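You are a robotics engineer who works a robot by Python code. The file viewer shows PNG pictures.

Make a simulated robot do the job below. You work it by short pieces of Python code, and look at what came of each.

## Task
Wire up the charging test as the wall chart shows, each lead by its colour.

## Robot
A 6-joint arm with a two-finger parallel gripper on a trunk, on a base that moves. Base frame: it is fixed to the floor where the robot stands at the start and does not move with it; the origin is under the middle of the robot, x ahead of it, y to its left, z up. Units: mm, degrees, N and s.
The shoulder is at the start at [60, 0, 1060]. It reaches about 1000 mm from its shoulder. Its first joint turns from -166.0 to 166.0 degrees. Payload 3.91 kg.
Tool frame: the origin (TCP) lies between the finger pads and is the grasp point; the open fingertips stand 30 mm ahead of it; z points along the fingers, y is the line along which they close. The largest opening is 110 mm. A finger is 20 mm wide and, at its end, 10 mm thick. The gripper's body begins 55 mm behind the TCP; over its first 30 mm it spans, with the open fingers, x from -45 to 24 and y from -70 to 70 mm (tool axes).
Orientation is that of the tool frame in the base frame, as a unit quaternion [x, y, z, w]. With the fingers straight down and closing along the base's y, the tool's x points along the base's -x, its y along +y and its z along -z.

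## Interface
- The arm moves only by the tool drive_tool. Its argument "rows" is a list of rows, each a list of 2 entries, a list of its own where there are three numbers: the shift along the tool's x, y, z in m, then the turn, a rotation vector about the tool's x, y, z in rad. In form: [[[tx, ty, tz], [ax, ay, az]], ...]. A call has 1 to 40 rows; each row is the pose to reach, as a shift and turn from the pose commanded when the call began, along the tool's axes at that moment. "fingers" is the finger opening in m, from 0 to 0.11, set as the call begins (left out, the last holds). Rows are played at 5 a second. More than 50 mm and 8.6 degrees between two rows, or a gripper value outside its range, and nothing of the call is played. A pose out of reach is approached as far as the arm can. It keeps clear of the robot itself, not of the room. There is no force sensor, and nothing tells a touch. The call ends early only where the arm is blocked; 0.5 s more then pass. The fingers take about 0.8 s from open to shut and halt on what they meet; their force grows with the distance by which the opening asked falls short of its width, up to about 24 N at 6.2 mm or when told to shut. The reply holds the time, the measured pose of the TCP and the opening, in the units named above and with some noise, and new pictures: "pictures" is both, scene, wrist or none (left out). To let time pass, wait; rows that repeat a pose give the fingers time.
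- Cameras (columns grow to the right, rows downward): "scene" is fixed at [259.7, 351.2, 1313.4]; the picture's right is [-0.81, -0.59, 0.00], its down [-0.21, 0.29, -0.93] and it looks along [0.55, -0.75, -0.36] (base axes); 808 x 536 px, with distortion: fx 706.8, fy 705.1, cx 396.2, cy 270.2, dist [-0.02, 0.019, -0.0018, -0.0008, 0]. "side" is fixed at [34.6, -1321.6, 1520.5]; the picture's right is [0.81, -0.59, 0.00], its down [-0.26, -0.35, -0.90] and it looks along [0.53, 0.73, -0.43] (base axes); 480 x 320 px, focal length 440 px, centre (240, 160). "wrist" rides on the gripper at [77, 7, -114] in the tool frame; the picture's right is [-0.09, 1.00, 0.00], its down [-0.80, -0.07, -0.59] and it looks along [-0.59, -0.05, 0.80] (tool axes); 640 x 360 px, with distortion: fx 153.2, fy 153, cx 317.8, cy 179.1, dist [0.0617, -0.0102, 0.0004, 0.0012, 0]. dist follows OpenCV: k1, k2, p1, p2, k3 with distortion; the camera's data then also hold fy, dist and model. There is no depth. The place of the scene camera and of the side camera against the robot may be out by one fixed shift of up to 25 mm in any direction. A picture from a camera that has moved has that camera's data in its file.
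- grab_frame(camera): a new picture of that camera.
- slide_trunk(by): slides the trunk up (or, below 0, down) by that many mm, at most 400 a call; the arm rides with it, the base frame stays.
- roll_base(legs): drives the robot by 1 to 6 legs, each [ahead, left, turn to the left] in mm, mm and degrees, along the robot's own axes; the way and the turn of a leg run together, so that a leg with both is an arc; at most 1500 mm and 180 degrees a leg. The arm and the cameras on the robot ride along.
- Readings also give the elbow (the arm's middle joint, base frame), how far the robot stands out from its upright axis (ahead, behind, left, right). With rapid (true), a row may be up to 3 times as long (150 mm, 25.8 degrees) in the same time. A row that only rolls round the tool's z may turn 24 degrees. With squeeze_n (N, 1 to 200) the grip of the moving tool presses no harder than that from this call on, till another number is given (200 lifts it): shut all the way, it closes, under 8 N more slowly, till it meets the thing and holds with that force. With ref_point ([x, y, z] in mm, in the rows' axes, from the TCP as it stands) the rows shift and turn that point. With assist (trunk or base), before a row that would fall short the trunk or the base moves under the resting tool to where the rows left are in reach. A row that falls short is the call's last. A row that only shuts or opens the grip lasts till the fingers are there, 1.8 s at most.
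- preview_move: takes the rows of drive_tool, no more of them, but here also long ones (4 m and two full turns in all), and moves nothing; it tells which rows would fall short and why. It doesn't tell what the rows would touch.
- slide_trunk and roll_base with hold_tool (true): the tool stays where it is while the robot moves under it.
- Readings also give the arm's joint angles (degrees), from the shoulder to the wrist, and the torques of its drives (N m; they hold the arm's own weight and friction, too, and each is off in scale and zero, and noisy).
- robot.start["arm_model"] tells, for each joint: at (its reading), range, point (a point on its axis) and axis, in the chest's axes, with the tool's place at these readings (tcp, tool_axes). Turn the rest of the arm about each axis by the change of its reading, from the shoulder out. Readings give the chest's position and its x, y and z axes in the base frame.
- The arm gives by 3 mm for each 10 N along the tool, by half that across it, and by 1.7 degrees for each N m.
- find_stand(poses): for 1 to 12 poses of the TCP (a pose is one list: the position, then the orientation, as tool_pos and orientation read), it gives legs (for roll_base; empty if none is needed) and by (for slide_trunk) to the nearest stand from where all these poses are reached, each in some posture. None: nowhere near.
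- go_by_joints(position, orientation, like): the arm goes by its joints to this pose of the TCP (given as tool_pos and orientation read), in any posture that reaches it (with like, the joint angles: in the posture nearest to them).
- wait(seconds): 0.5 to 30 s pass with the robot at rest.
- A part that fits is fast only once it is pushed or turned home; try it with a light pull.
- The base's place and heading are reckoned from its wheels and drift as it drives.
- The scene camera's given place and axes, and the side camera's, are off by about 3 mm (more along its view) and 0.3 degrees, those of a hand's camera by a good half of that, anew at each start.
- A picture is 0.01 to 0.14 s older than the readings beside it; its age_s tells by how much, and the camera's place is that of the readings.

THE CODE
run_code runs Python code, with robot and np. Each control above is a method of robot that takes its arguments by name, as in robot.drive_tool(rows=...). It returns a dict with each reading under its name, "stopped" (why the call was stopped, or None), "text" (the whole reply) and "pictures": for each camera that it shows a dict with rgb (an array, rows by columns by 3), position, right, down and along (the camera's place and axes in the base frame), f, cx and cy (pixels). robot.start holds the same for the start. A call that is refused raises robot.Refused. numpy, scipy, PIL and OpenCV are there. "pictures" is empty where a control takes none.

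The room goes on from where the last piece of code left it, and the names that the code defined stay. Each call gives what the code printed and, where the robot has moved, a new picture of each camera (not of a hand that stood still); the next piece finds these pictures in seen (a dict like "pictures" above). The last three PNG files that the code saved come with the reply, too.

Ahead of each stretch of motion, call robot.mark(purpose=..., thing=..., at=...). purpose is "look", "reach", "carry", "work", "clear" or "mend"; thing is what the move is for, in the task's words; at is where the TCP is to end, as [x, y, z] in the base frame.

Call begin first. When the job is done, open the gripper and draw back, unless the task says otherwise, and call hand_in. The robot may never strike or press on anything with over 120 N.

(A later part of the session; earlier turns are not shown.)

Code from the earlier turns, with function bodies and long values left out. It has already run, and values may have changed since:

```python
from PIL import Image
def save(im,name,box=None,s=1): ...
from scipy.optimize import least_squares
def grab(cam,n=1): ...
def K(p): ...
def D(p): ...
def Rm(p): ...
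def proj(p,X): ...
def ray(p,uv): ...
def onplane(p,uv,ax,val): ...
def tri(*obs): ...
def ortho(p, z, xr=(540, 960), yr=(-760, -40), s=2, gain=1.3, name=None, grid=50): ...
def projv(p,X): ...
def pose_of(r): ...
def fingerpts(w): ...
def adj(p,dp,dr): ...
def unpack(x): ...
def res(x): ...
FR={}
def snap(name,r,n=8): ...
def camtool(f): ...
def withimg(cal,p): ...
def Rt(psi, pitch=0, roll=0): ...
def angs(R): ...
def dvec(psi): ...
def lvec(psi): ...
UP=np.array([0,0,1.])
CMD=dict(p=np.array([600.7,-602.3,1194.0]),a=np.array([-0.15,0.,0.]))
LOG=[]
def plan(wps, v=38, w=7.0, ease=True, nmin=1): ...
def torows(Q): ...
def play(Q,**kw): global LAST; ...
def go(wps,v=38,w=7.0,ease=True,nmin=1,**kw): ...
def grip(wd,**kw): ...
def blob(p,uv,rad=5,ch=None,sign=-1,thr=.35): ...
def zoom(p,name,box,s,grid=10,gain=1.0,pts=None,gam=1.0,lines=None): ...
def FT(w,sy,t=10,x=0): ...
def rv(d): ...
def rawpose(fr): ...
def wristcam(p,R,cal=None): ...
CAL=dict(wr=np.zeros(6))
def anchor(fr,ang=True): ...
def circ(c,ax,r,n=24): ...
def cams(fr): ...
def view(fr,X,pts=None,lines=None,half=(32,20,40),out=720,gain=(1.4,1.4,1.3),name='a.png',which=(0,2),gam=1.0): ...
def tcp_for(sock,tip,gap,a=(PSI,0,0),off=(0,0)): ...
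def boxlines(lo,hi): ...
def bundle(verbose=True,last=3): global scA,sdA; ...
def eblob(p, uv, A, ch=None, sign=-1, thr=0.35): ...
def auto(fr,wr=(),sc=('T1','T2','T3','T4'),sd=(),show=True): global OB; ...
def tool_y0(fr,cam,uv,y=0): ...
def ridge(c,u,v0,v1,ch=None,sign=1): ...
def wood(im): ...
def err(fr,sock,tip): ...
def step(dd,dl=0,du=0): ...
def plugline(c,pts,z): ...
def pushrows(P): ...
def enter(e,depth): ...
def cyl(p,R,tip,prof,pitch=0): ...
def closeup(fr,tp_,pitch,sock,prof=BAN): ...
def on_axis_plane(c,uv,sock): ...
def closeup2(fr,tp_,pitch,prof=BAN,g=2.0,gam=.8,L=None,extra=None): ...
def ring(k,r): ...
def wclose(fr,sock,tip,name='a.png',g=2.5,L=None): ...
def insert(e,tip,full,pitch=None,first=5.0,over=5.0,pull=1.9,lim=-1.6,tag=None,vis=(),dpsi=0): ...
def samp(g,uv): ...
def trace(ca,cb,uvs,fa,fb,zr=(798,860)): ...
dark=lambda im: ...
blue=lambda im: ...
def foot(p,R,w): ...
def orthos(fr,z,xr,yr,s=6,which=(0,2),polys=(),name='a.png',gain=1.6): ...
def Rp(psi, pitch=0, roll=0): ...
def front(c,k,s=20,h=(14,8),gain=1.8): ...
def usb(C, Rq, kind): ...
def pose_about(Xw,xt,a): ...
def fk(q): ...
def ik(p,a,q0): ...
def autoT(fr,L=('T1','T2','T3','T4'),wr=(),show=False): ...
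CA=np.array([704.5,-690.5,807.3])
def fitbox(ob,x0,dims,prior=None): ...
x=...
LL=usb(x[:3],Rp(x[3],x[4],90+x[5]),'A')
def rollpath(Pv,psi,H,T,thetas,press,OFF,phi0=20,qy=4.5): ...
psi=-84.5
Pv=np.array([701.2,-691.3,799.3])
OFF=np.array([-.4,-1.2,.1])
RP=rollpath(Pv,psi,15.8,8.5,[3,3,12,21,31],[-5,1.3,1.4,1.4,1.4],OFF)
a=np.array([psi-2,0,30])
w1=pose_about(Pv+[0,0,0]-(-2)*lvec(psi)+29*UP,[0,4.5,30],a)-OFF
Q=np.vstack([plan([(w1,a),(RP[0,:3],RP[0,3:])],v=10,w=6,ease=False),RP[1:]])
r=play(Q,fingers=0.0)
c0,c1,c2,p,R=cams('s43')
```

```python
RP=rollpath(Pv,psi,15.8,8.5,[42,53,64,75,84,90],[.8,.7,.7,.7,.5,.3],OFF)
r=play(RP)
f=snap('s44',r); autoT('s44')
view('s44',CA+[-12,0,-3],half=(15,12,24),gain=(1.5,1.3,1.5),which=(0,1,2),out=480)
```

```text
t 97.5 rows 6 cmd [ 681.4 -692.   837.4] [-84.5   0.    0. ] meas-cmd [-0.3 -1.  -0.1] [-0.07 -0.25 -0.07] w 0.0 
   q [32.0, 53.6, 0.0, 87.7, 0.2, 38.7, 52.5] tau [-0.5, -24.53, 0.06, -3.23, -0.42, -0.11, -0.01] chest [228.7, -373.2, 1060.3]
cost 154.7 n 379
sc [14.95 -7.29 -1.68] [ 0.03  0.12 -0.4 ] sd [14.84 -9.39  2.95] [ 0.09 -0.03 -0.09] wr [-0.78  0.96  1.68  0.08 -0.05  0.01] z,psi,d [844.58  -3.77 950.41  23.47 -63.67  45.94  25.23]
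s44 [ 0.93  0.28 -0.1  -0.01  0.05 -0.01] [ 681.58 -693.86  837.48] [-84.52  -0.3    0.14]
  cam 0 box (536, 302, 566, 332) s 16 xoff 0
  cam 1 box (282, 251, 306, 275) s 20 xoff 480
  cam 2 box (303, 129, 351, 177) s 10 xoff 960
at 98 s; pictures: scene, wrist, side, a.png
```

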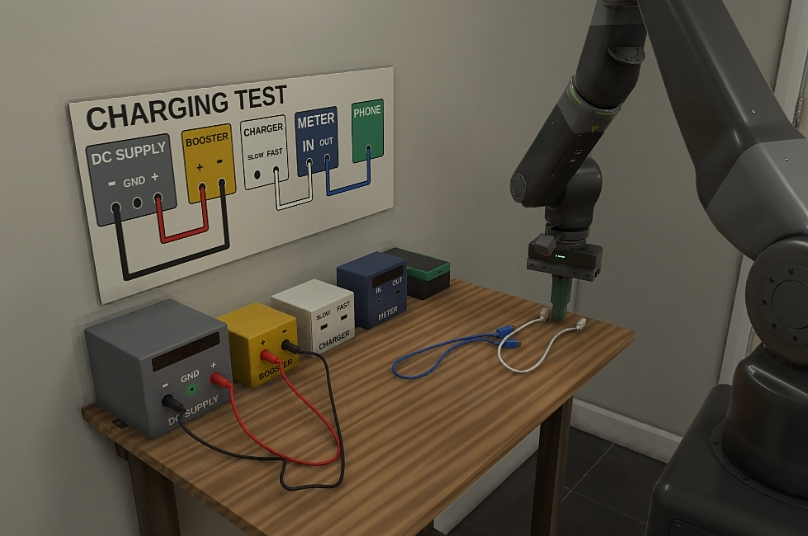

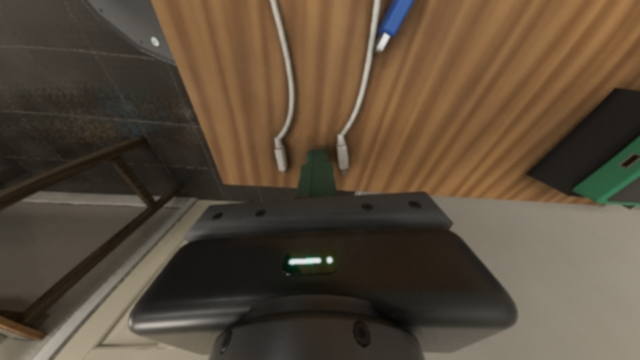

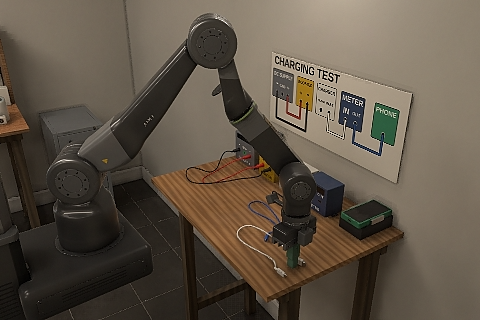

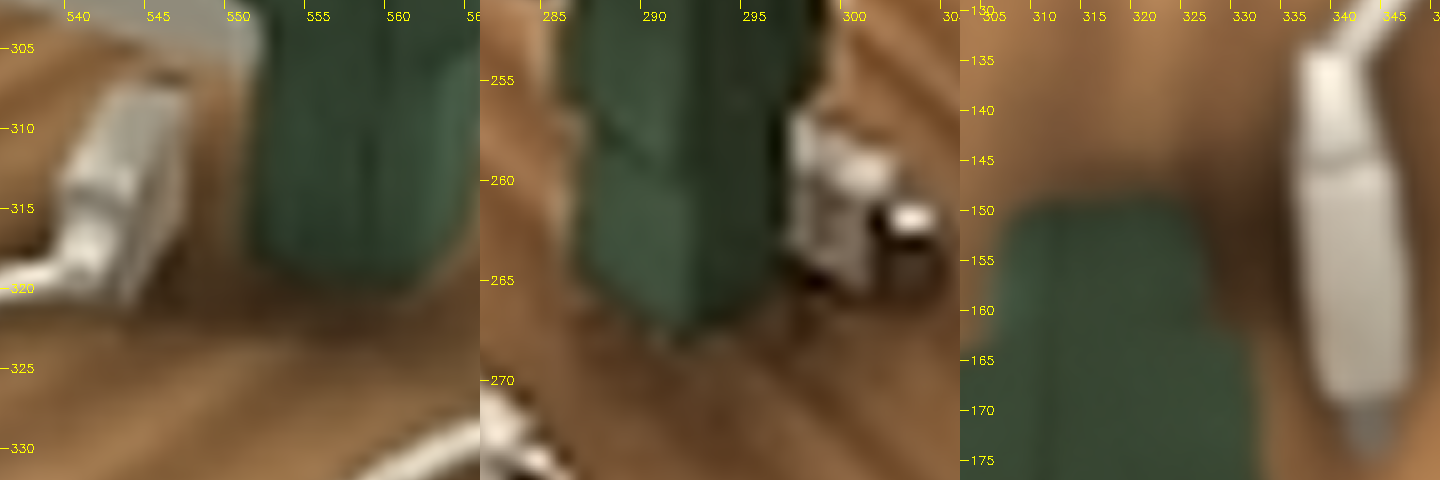

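```python
import inspect
view('s44',np.array([700,-650,810.]),half=(90,60,110),out=720,which=(0,1),name='a.png')
c0,c1,c2,p,R=cams('s44')
Image.fromarray(FR['s44']['wr']['rgb']).resize((1280,720),Image.LANCZOS).save('b.png')
Image.fromarray(FR['s44']['sc']['rgb']).resize((1616,1072),Image.LANCZOS).save('c.png')
print(LAST['text'])
```

```text
cam 0 box (446, 232, 626, 412) s 4 xoff 0
  cam 1 box (226, 192, 346, 312) s 6 xoff 720
time_s: 97.5
tool_pos: [681.1, -693.0, 837.3]
orientation: [0.673, 0.74, 0.001, -0.002]
width: 0.0
joint angles: [32.0, 53.6, 0.0, 87.7, 0.2, 38.7, 52.5]
joint torques: [-0.5, -24.53, 0.06, -3.23, -0.42, -0.11, -0.01]
elbow: [557.5, -539.3, 1355.7]
joints allow a turn about the tool's z of: [120.0, -220.0]
trunk travel left (down, up): [-475.0, 65.0]
robot x, y, heading: [229.1, -371.5, 0.4]
stands out: [547.0, 280.0, 280.0, 372.0]
chest position: [228.7, -373.2, 1060.3]
chest axes: [[1.0, 0.002, -0.0012], [-0.002, 1.0, 0.0012], [0.0012, -0.0012, 1.0]]
at 98 s; pictures: a.png, b.png, c.png
```

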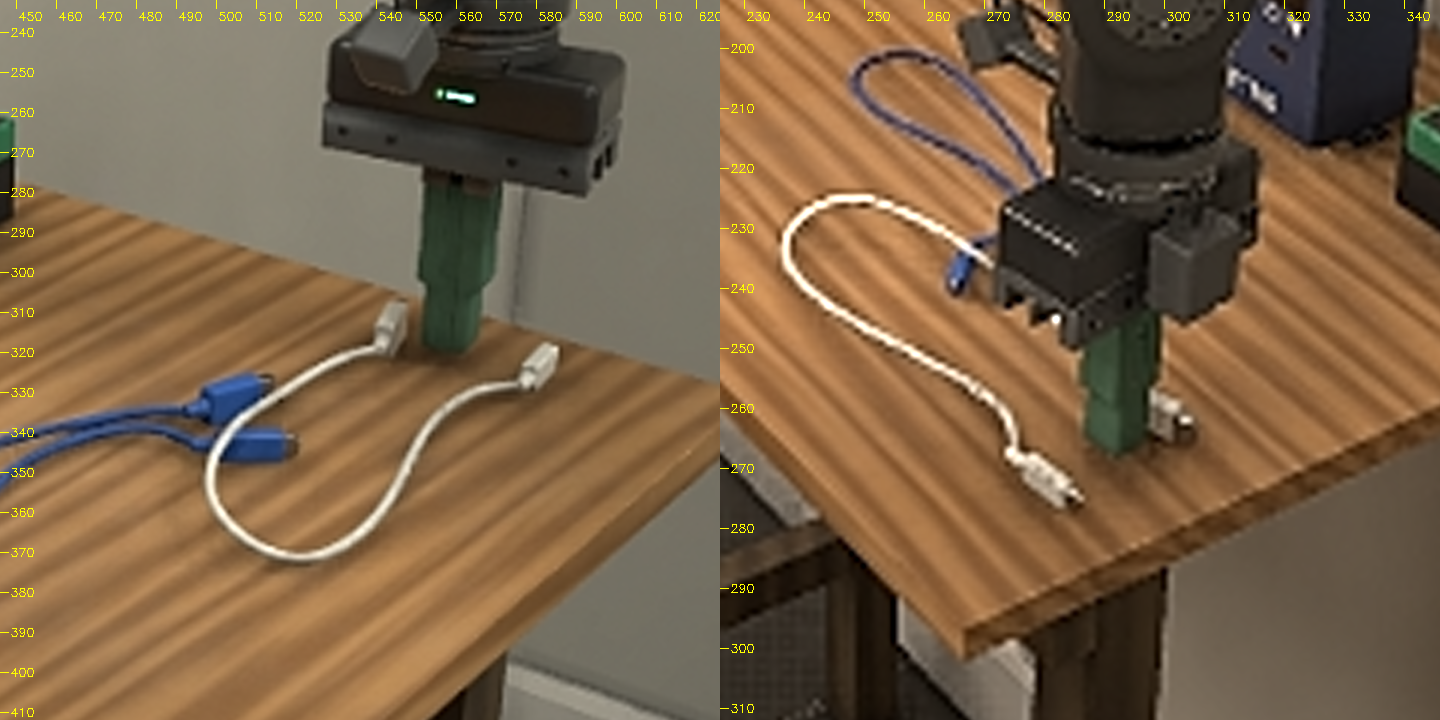

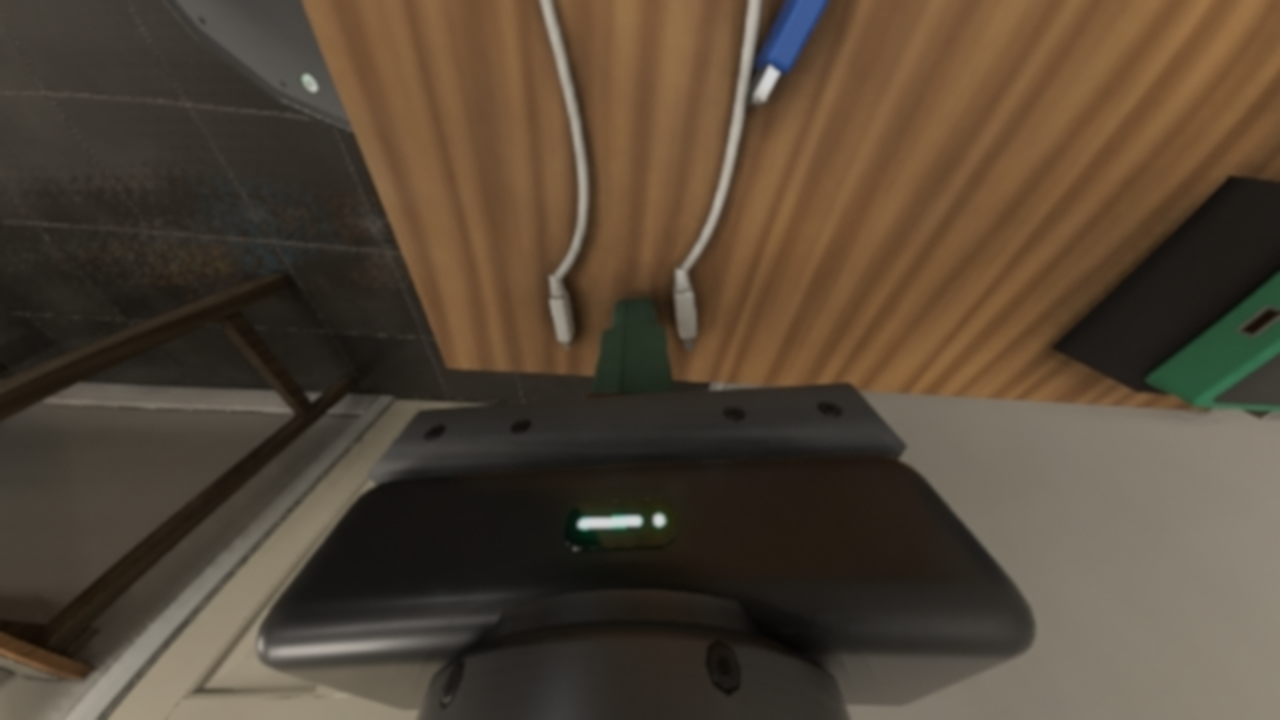

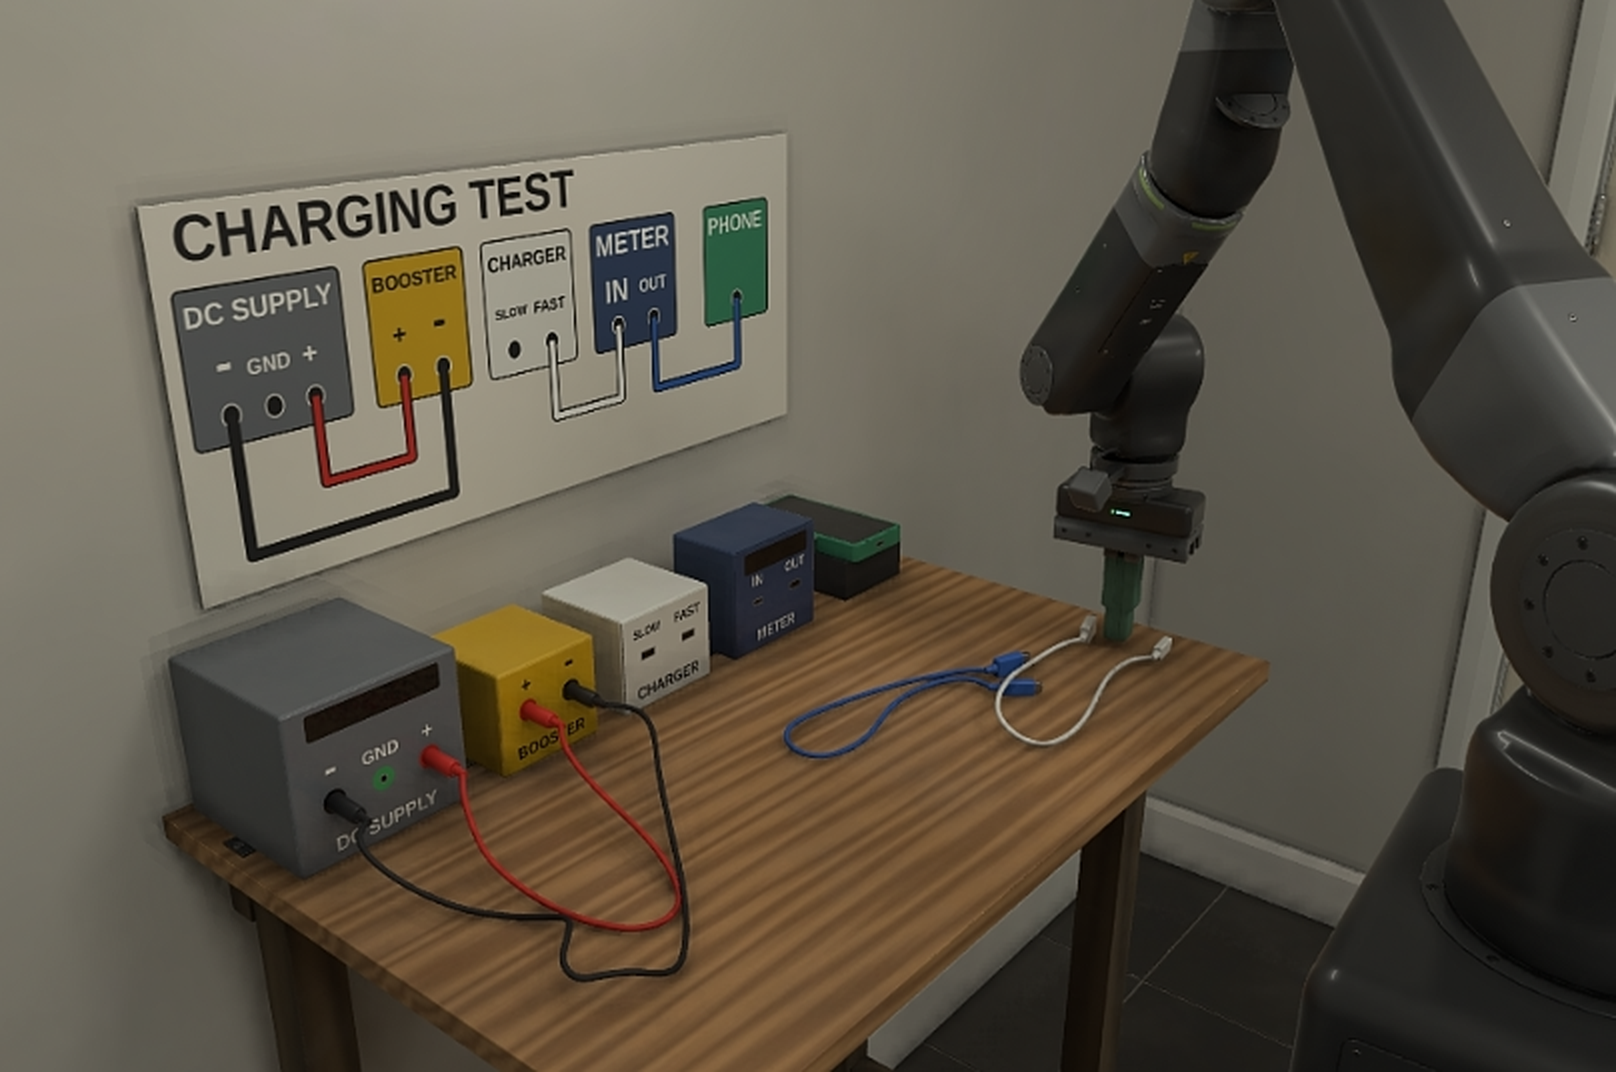

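```python
print('s44' in CAL['T'], CAL['T'].get('s44'))
C=np.array([706,-692,807.5]); Rq=Rp(-82,0,90)
view('s44',C,lines=usb(C,Rq,'A'),half=(18,12,24),out=720,which=(0,2),name='a.png')
view('s44',C,half=(18,12,24),out=720,which=(0,2),name='b.png')
view('s44',C,lines=usb(C,Rq,'A'),half=(18,12,24),out=720,which=(1,),name='c.png')
for l in LOG[-8:]: print(l['time_s'],l['cmd'],l['tool_pos'],l['joint torques'],l['width'])
```

```text
True (array([ 681.57805245, -693.85848065,  837.47504411]), array([[-0.09547759,  0.99542971,  0.00193007],
       [ 0.99541759,  0.09546579,  0.00548675],
       [ 0.00527742,  0.00244509, -0.99998309]]))
  cam 0 box (526, 295, 562, 331) s 20 xoff 0
  cam 2 box (316, 132, 364, 180) s 15 xoff 720
  cam 0 box (526, 295, 562, 331) s 20 xoff 0
  cam 2 box (316, 132, 364, 180) s 15 xoff 720
  cam 1 box (286, 248, 310, 272) s 30 xoff 0
86.7 (array([ 657.43319296, -691.43817774,  842.58523611]), array([-86.5,   0. ,   0. ])) [657.5, -691.0, 842.9] [-0.75, -23.65, -0.45, -3.28, -0.54, -0.1, 0.01] 26.8
87.5 (array([ 665.2, -690. ,  838.7]), array([-89.,   0.,   0.])) [665.0, -691.4, 841.5] [-1.25, -19.14, 0.04, -1.83, -0.23, 0.12, 0.04] 15.9
88.8 (array([ 665.2, -690. ,  838.7]), array([-89.,   0.,   0.])) [664.0, -690.5, 839.9] [-0.84, -20.79, 0.17, -2.2, -0.15, 0.08, 0.0] 8.0
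91.4 (array([ 677.74225389, -690.44436661,  830.79619978]), array([-89.,   0.,  46.])) [676.7, -691.9, 832.5] [-1.0, -22.3, 0.21, -1.57, 0.29, 0.23, 0.08] 8.0
92.2 (array([ 680.17318789, -690.4019345 ,  833.31388909]), array([-89.,   0.,  46.])) [679.5, -690.6, 835.0] [-0.61, -23.08, -0.04, -2.02, 0.38, 0.59, -0.01] 15.0
93.7 (array([ 670.10396451, -690.57769345,  843.03910627]), array([-89.,   0.,  46.])) [670.1, -691.3, 843.7] [-1.19, -22.34, 0.3, -2.34, 0.38, 0.4, 0.07] 15.0
95.9 (array([ 688.21542708, -691.38878779,  843.31854976]), array([-84.5,   0. ,  16. ])) [687.4, -691.6, 845.7] [-1.24, -21.23, 0.06, -2.76, -0.14, 0.06, 0.02] 0.0
97.5 (array([ 681.39345717, -692.04566878,  837.4       ]), array([-84.5,   0. ,   0. ])) [681.1, -693.0, 837.3] [-0.5, -24.53, 0.06, -3.23, -0.42, -0.11, -0.01] 0.0
at 98 s; pictures: a.png, b.png, c.png
```

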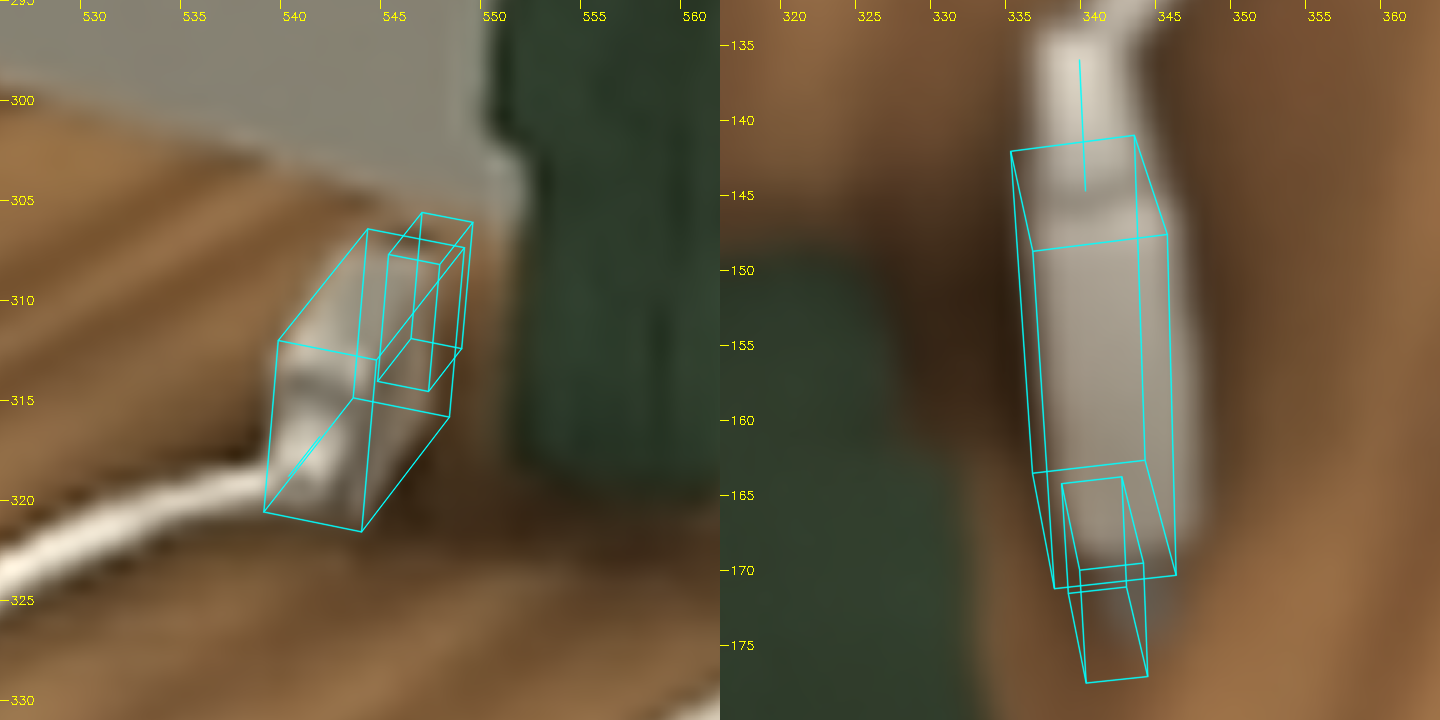

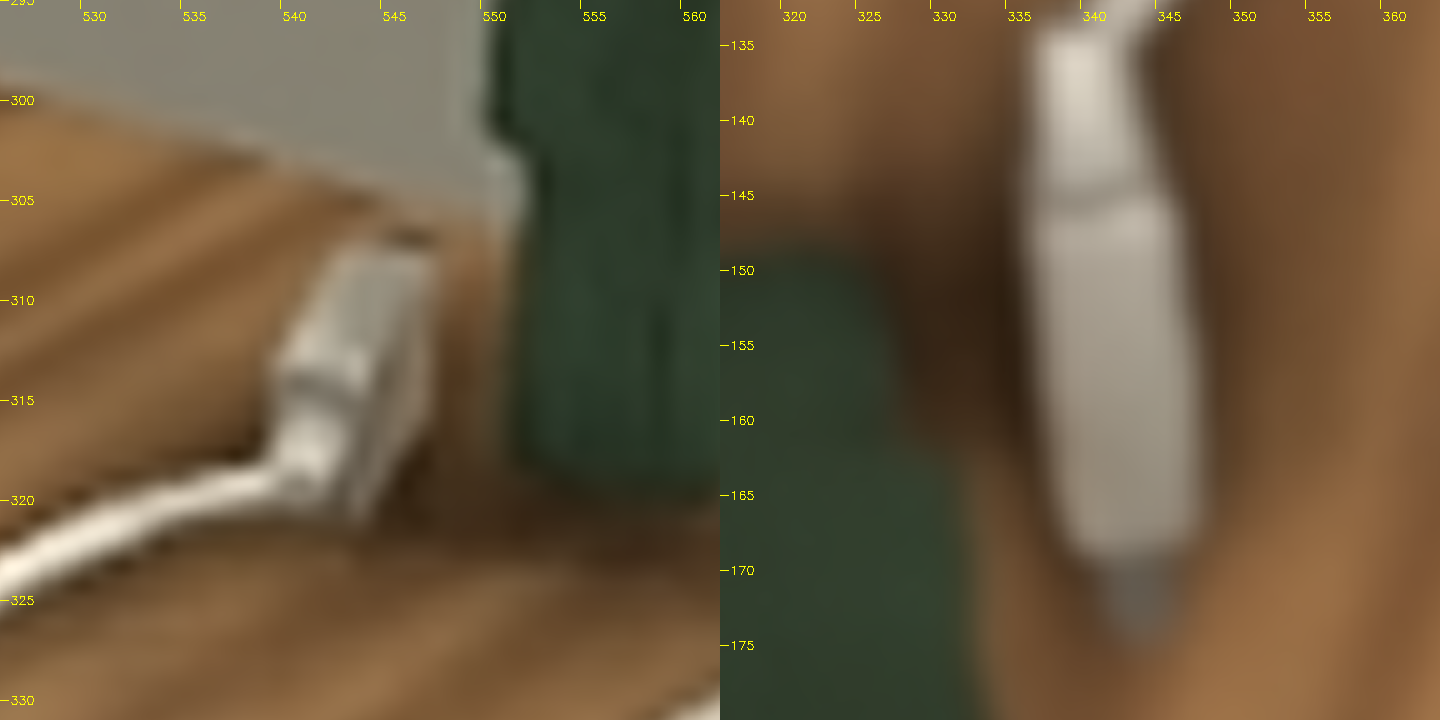

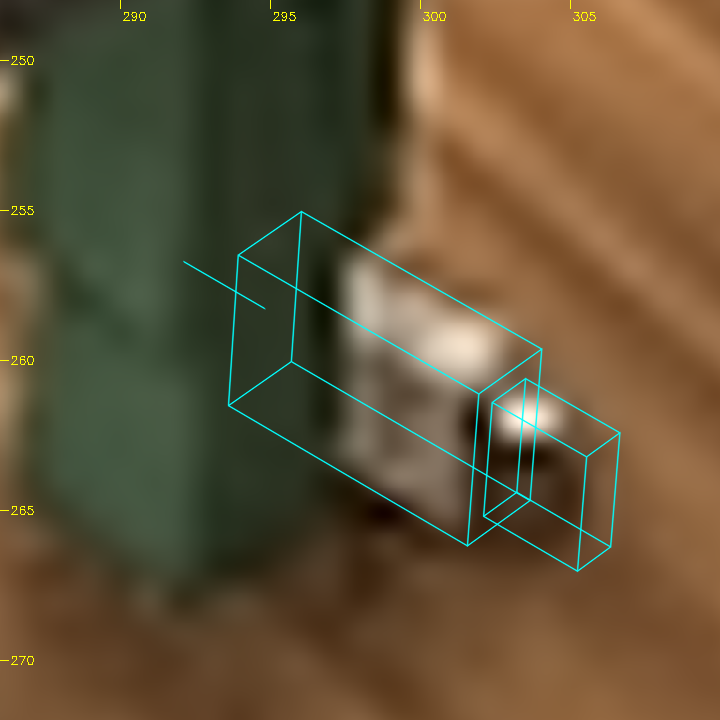

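```python
print(list(FR.keys())[-8:], [FR[k]['r']['time_s'] for k in list(FR.keys())[-8:]])
C=np.array([707.1,-690.3,807.5]); Rq=Rp(-79.5,0,90)
view('s44',C,lines=usb(C,Rq,'A'),half=(18,12,24),out=720,which=(0,2),name='a.png')
k=list(FR.keys())[-2]
print(k,CAL['T'].get(k))
view(k,C,half=(18,12,24),out=720,which=(0,2),name='b.png')
k=list(FR.keys())[-3]
view(k,C,lines=usb(C,Rq,'A'),half=(18,12,24),out=720,which=(0,2),name='c.png')
```

```text
['s37', 's38', 's39', 's40', 's41', 's42', 's43', 's44'] [79.6, 85.0, 86.7, 91.4, 92.2, 93.7, 95.9, 97.5]
  cam 0 box (525, 296, 561, 332) s 20 xoff 0
  cam 2 box (318, 130, 366, 178) s 15 xoff 720
s43 (array([ 687.49790269, -693.14089104,  845.70602984]), array([[-0.09585539,  0.95591436,  0.27755988],
       [ 0.99539056,  0.092911  ,  0.02377358],
       [-0.00306286,  0.2785593 , -0.96041415]]))
  cam 0 box (525, 296, 561, 332) s 20 xoff 0
  cam 2 box (301, 126, 349, 174) s 15 xoff 720
  cam 0 box (525, 296, 561, 332) s 20 xoff 0
  cam 2 box (294, 123, 342, 171) s 15 xoff 720
at 98 s; pictures: a.png, b.png, c.png
```

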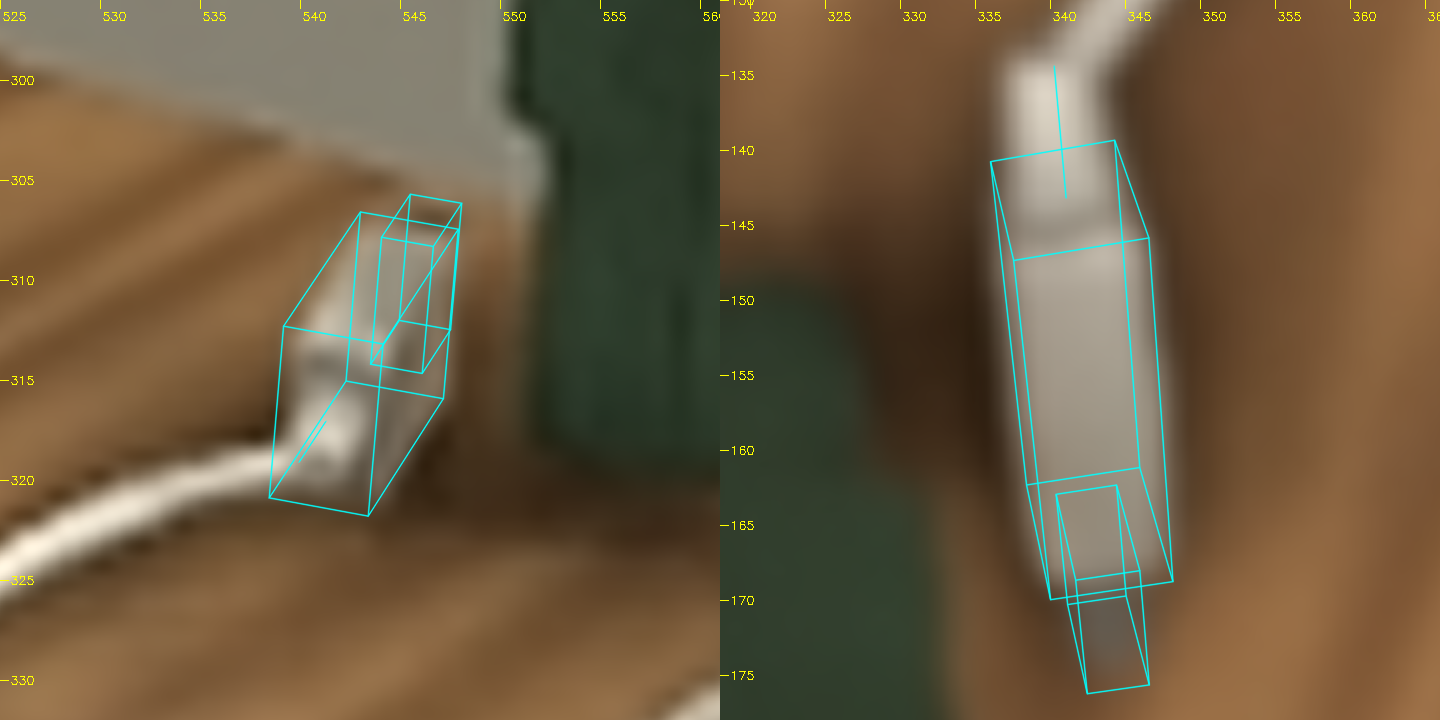

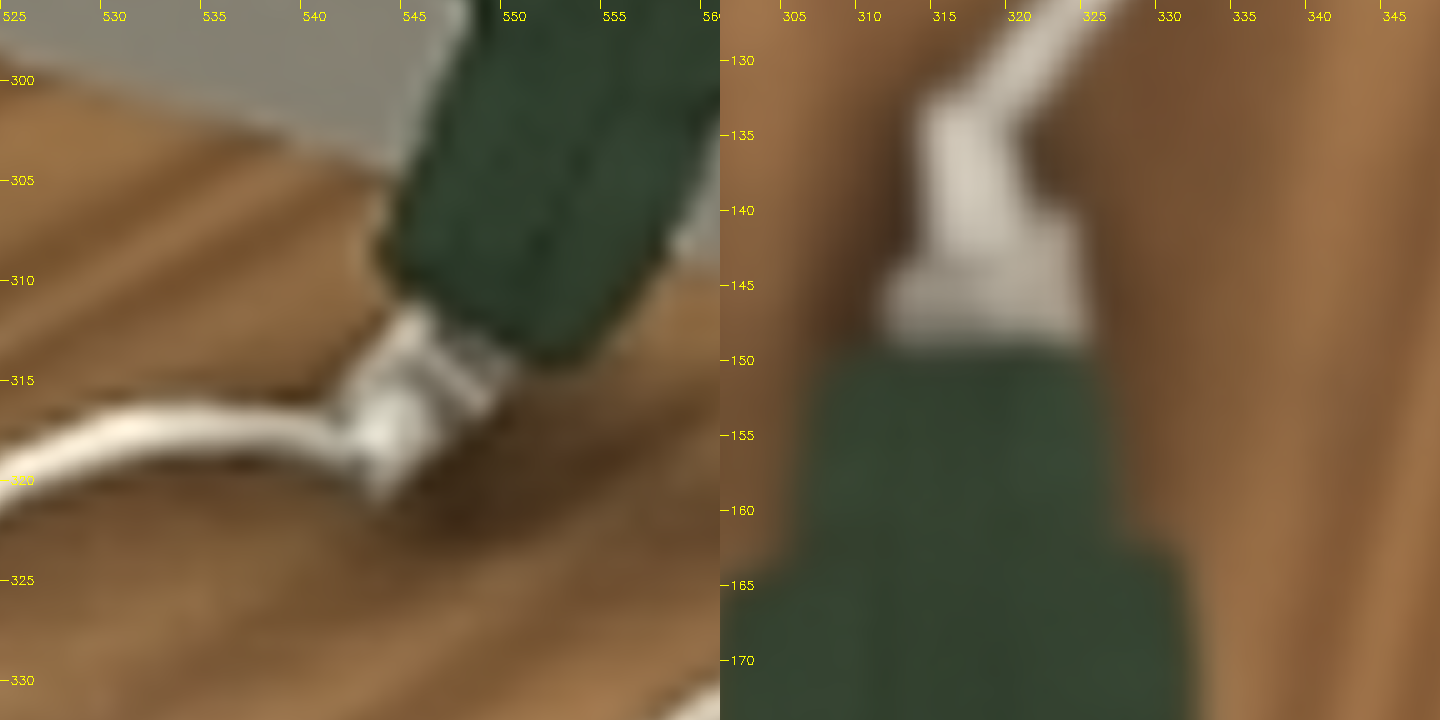

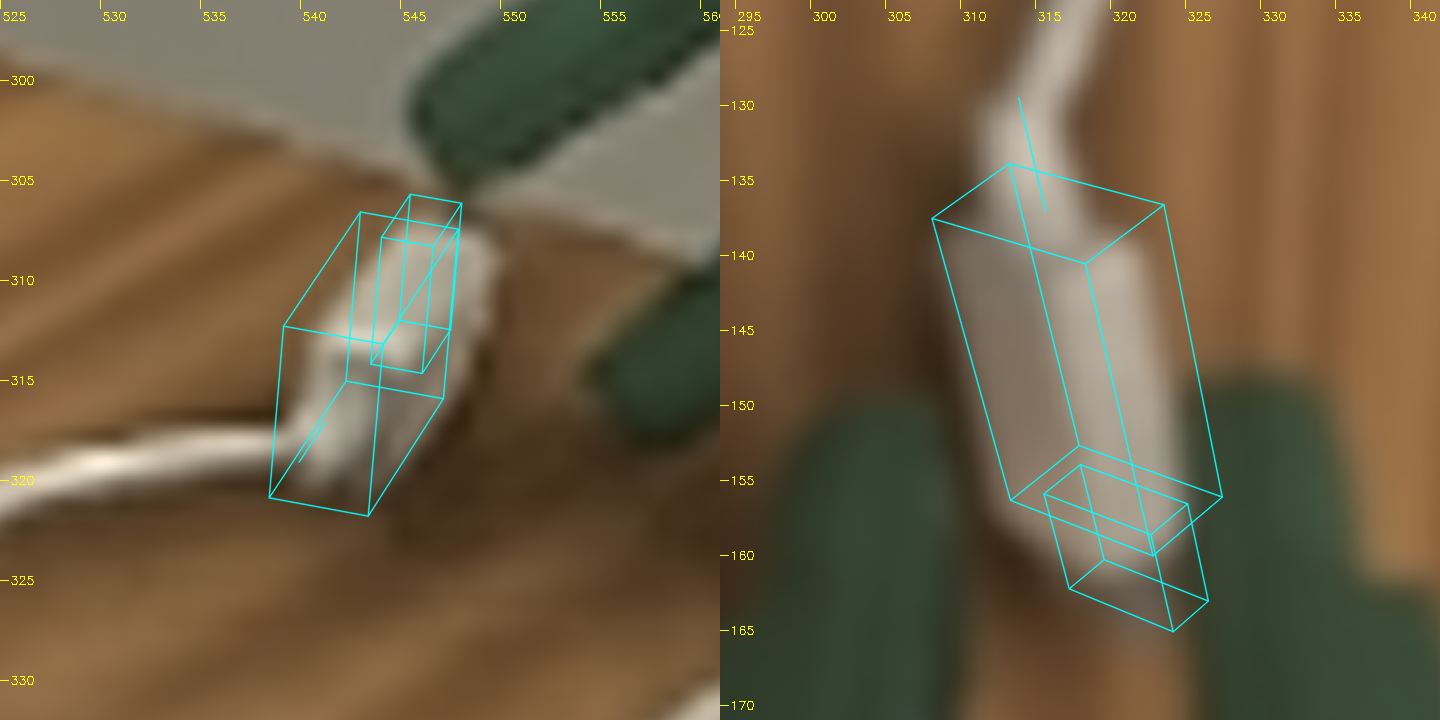

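```python
def roll2(Pv,psi,H,T,OFF,press=1.2,qy=3.5,phi0=20):
    r=np.hypot(H,T); 
    def row(x,h,phi):
        a=np.array([psi,0,phi]); return np.r_[pose_about(Pv-x*lvec(psi)+h*UP,[0,qy,30],a)-OFF,a]
    f=np.radians(phi0); A=[]
    for th,pr in ((0,-2.0),(0,press*.8),(7,press),(14,press),(20,press)):
        t=np.radians(th); A.append((H*np.sin(t)-T*np.cos(f),H*np.cos(t)+T*np.sin(f)-pr,phi0))
    x1=np.sqrt(r*r-(r-press)**2)
    A+=[(0,r-press,phi0*.75),(x1/2,r-press,phi0*.4),(x1,r-press,0)]
    return row,A,r
C=np.array([706.8,-690.3,807.5]); psi=-80.5
Pv=np.r_[C[:2],799.5]-4.35*lvec(psi)
OFF=np.array([0.1,-1.6,0.1])
row,A,r_=roll2(Pv,psi,16.3,8.7,OFF)
print(np.round(A,1),r_)
q0=row(*A[0]); print(q0)
Q=np.vstack([plan([(CMD['p']+[0,0,12.5],(-83.5,0,5)),(q0[:3]+[-1.5,0,4.5],(psi,0,18.5)),(q0[:3],q0[3:])],v=9,w=7,ease=False),[row(*a) for a in A[1:]]])
for q in Q:
    Rr=Rt(*q[3:]); e=[q[:3]+OFF+Rr@[0,y,30]-Pv for y in (10,-10)]
    print(q.round(1),[(round(-v@lvec(psi),1),round(v[2],1)) for v in e])
```

```text
[[-8.2 21.3 20. ]
 [-8.2 18.3 20. ]
 [-6.2 18.  20. ]
 [-4.2 17.6 20. ]
 [-2.6 17.1 20. ]
 [ 0.  17.3 15. ]
 [ 3.3 17.3  8. ]
 [ 6.6 17.3  0. ]] 18.476471524617466
[ 697.10915892 -690.30495637  847.66928337  -80.5           0.           20.        ]
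[ 681.4 -692.   846.3  -84.     0.     2.5] [(np.float64(9.9), np.float64(17.4)), (np.float64(29.9), np.float64(16.5))]
[ 683.9 -691.7  851.   -82.6    0.     8.7] [(np.float64(4.3), np.float64(23.4)), (np.float64(24.0), np.float64(20.4))]
[ 691.9 -690.6  852.   -81.     0.    15.4] [(np.float64(-7.0), np.float64(26.3)), (np.float64(12.3), np.float64(21.0))]
[ 697.1 -690.3  847.7  -80.5    0.    20. ] [(np.float64(-14.3), np.float64(23.5)), (np.float64(4.5), np.float64(16.7))]
[ 697.1 -690.3  844.7  -80.5    0.    20. ] [(np.float64(-14.3), np.float64(20.5)), (np.float64(4.5), np.float64(13.7))]
[ 695.1 -690.6  844.3  -80.5    0.    20. ] [(np.float64(-12.3), np.float64(20.2)), (np.float64(6.5), np.float64(13.3))]
[ 693.2 -691.   844.   -80.5    0.    20. ] [(np.float64(-10.3), np.float64(19.8)), (np.float64(8.5), np.float64(13.0))]
[ 691.6 -691.2  843.5  -80.5    0.    20. ] [(np.float64(-8.7), np.float64(19.3)), (np.float64(10.1), np.float64(12.5))]
[ 691.4 -691.3  844.7  -80.5    0.    15. ] [(np.float64(-6.3), np.float64(19.0)), (np.float64(13.0), np.float64(13.8))]
[ 691.6 -691.2  845.9  -80.5    0.     8. ] [(np.float64(-3.2), np.float64(18.2)), (np.float64(16.6), np.float64(15.4))]
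[ 692.5 -691.1  846.7  -80.5    0.     0. ] [(np.float64(0.1), np.float64(17.3)), (np.float64(20.1), np.float64(17.3))]
at 98 s; pictures: none, as the robot has not moved
```

```python
robot.mark(purpose='work',thing='white lead, USB-A plug (roll it flat)',at=Q[-1][:3].round().tolist())
r=play(Q)
snap('s45',r); auto('s45',sc=('T1','T2','T3','T4'),show=False); bundle(last=1)
def rolled(Pv,psi,th,H,T):
    t=np.radians(th); x=H/2*np.sin(t)-T/2*np.cos(t); h=H/2*np.cos(t)+T/2*np.sin(t)
    return Pv-x*lvec(psi)+h*UP, Rp(psi,0,90+th)
Cc,Rq=rolled(Pv,psi,49,16,8.5)
view('s45',Cc,lines=usb(Cc,Rq,'A'),half=(18,12,24),out=720,which=(0,2),name='a.png')
view('s45',Cc,half=(18,12,24),out=720,which=(0,2),name='b.png')
view('s45',Cc,half=(18,12,24),out=720,which=(1,),name='c.png')
```

```text
t 100.1 rows 11 cmd [ 692.5 -691.1  846.7] [-80.5   0.    0. ] meas-cmd [ 1.2 -0.9  0.2] [0.16 0.   0.  ] w 0.0 
   q [31.1, 53.0, 0.0, 86.2, 0.1, 40.7, 49.2] tau [-0.82, -25.28, -0.37, -3.46, -0.47, -0.07, -0.02] chest [229.2, -373.0, 1060.3]
cost 158.8 n 383
sc [14.99 -7.19 -1.64] [ 0.03  0.12 -0.41] sd [14.83 -9.41  3.1 ] [ 0.08 -0.02 -0.09] wr [-0.78  0.96  1.67  0.08 -0.04  0.02] z,psi,d [844.58  -3.77 950.4   23.48 -63.67  45.94  25.24]
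s45 [ 0.25  0.32 -0.59 -0.01 -0.01 -0.01] [ 693.25 -692.72  846.82] [-80.29  -0.09   0.2 ]
  big ('s45', 'sc', 'T2') [ 0.05 -0.49]
  cam 0 box (529, 296, 565, 332) s 20 xoff 0
  cam 2 box (299, 129, 347, 177) s 15 xoff 720
  cam 0 box (529, 296, 565, 332) s 20 xoff 0
  cam 2 box (299, 129, 347, 177) s 15 xoff 720
  cam 1 box (284, 249, 308, 273) s 30 xoff 0
at 100 s; pictures: scene, wrist, side, a.png, b.png, c.png
```

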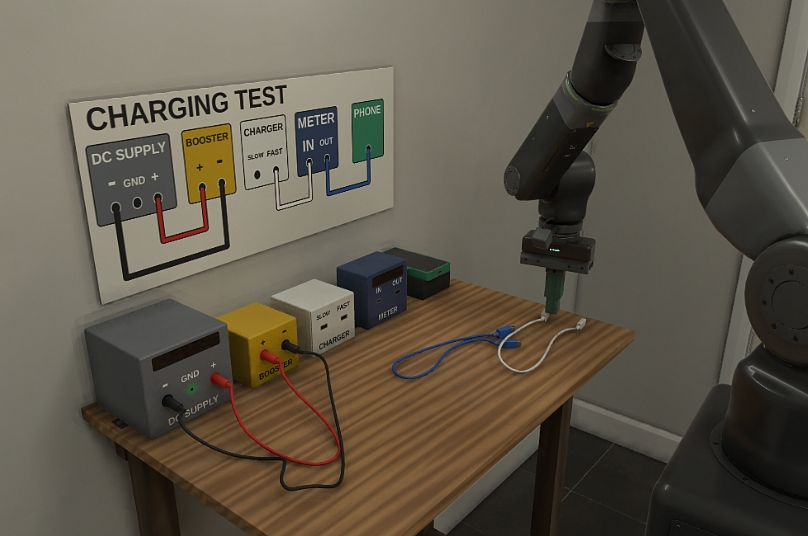

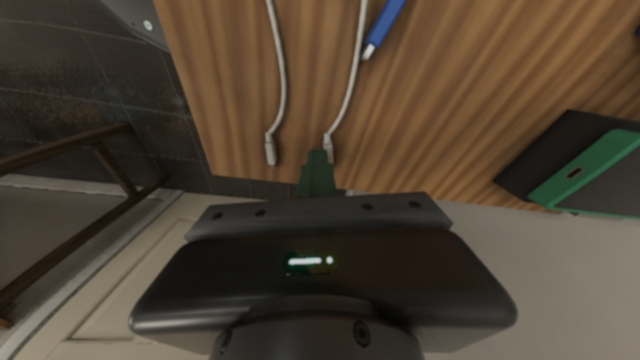

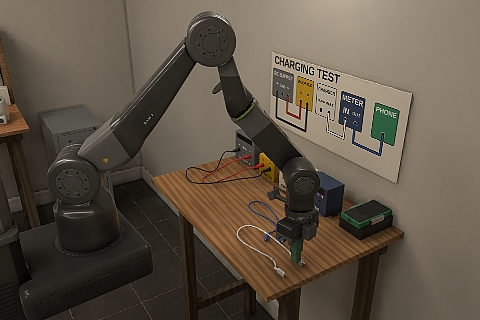

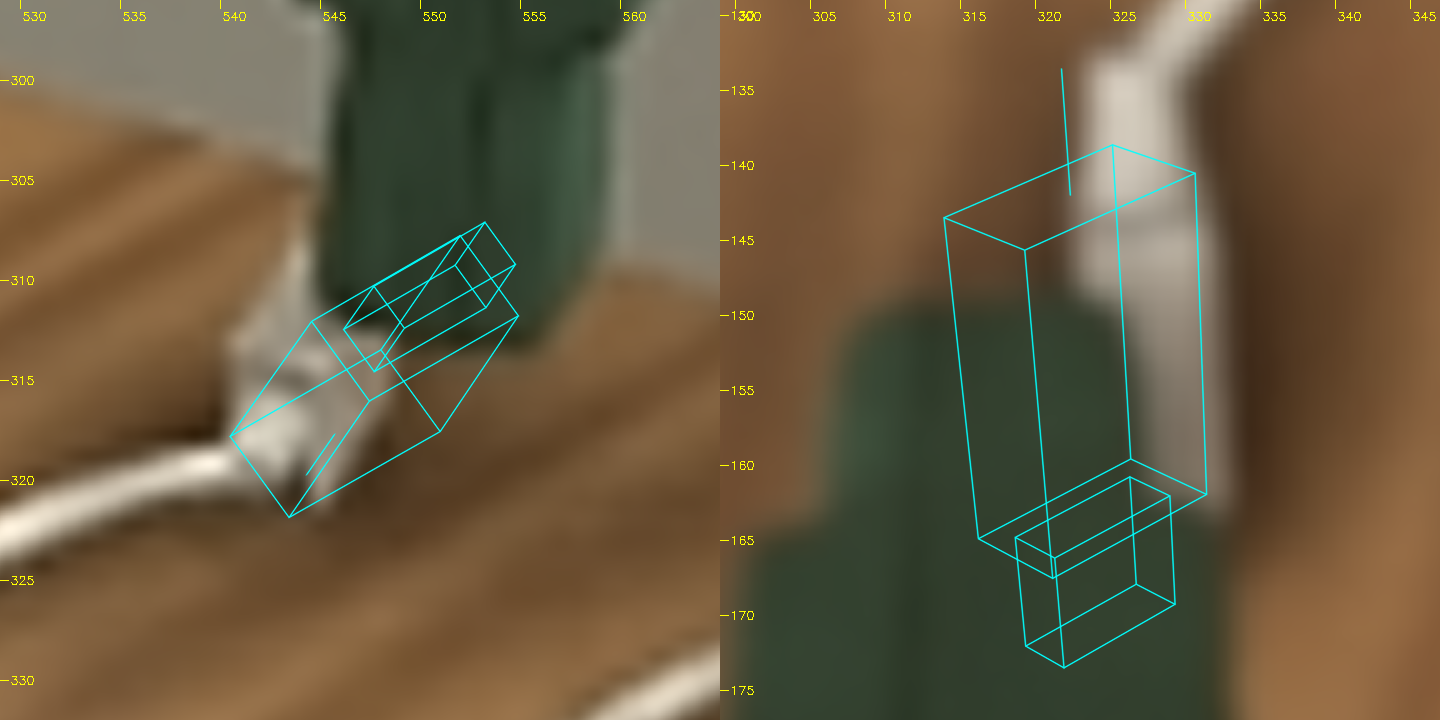

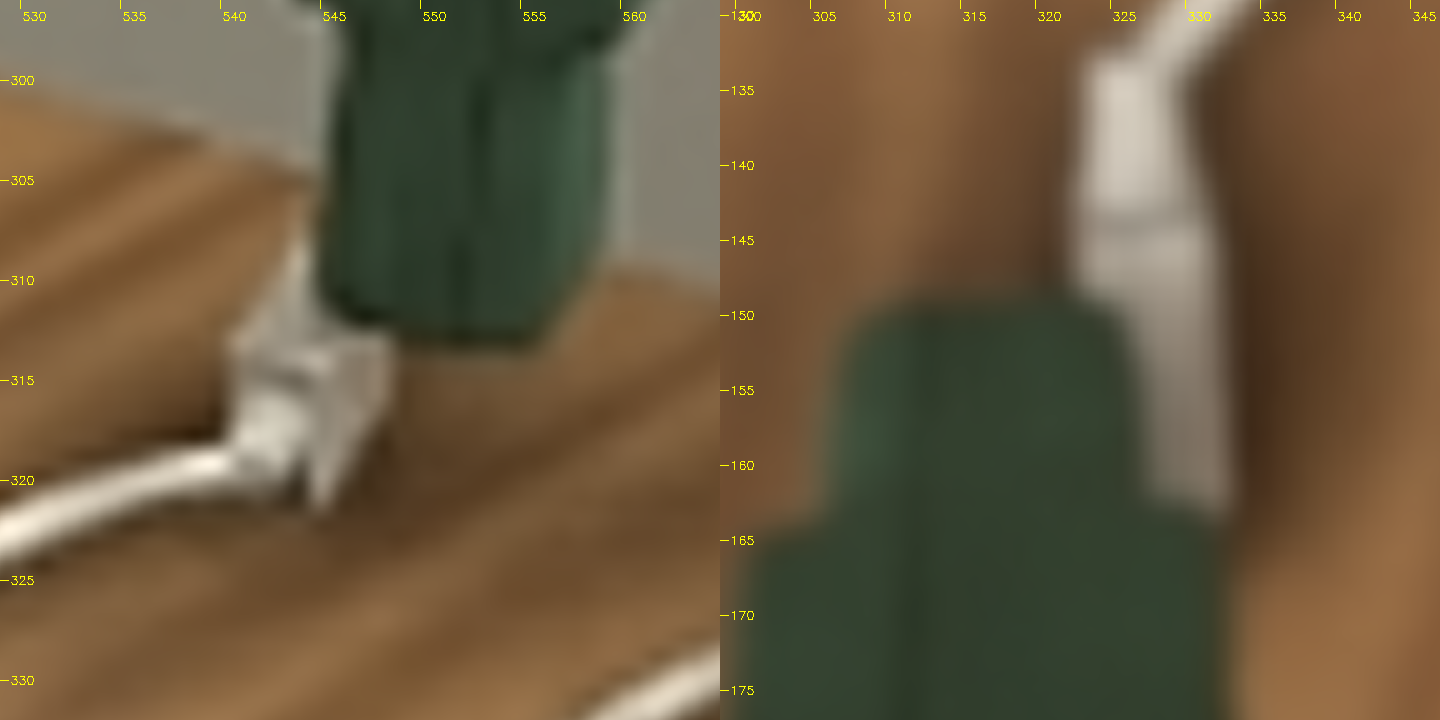

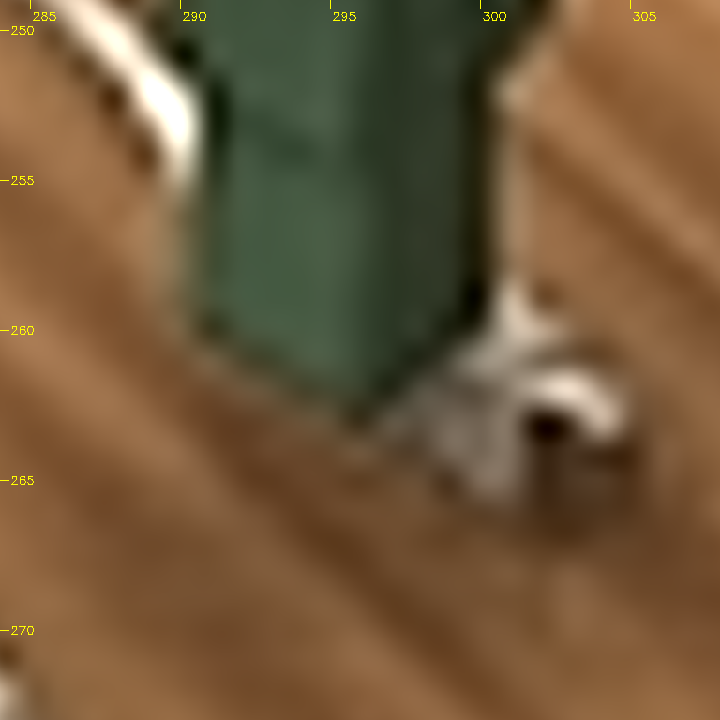

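```python
C=np.array([705.2,-690.0,807.5]); psi=-79.5
view('s45',C,lines=usb(C,Rp(psi,0,90),'A'),half=(18,12,24),out=720,which=(0,2),name='c.png')
Pv=np.r_[C[:2],799.5]-4.25*lvec(psi)
OFF=np.array([0.5,-1.6,0.1])
row,A,r_=roll2(Pv,psi,16.0,8.5,OFF,press=2.1,qy=3.5)
print(np.round(A,1),r_)
q0=row(*A[0])
Q=np.vstack([[np.r_[CMD['p']+[1.5,0,2.6],psi,0,6],np.r_[q0[:3]+[-0.3,0,1.2],psi,0,13.5],q0],[row(*a) for a in A[1:]]])
for q in Q:
    Rr=Rt(*q[3:]); e=[q[:3]+OFF+Rr@[0,y,30]-Pv for y in (10,-10)]
    print(q.round(1),np.round([(-v@lvec(psi),v[2]) for v in e],1).tolist())
```

```text
cam 0 box (526, 296, 562, 332) s 20 xoff 0
  cam 2 box (304, 128, 352, 176) s 15 xoff 720
[[-8.  20.9 20. ]
 [-8.  17.2 20. ]
 [-6.  16.7 20. ]
 [-4.1 16.3 20. ]
 [-2.5 15.8 20. ]
 [ 0.  16.  15. ]
 [ 4.2 16.   8. ]
 [ 8.5 16.   0. ]] 18.117670931993437
[ 694.  -691.1  849.3  -79.5    0.     6. ] [[-6.3, 21.1], [13.6, 19.0]]
[ 694.8 -690.2  848.5  -79.5    0.    13.5] [[-10.9, 22.3], [8.6, 17.6]]
[ 695.1 -690.2  847.3  -79.5    0.    20. ] [[-14.1, 23.1], [4.7, 16.3]]
[ 695.1 -690.2  843.6  -79.5    0.    20. ] [[-14.1, 19.5], [4.7, 12.6]]
[ 693.1 -690.5  843.1  -79.5    0.    20. ] [[-12.1, 18.9], [6.6, 12.1]]
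[ 691.2 -690.9  842.7  -79.5    0.    20. ] [[-10.2, 18.6], [8.6, 11.7]]
[ 689.7 -691.2  842.2  -79.5    0.    20. ] [[-8.6, 18.1], [10.2, 11.2]]
[ 689.6 -691.2  843.5  -79.5    0.    15. ] [[-6.3, 17.7], [13.0, 12.5]]
[ 688.8 -691.3  844.6  -79.5    0.     8. ] [[-2.2, 16.9], [17.6, 14.1]]
[ 688.8 -691.4  845.4  -79.5    0.     0. ] [[2.0, 16.0], [22.0, 16.0]]
at 100 s; pictures: c.png
```

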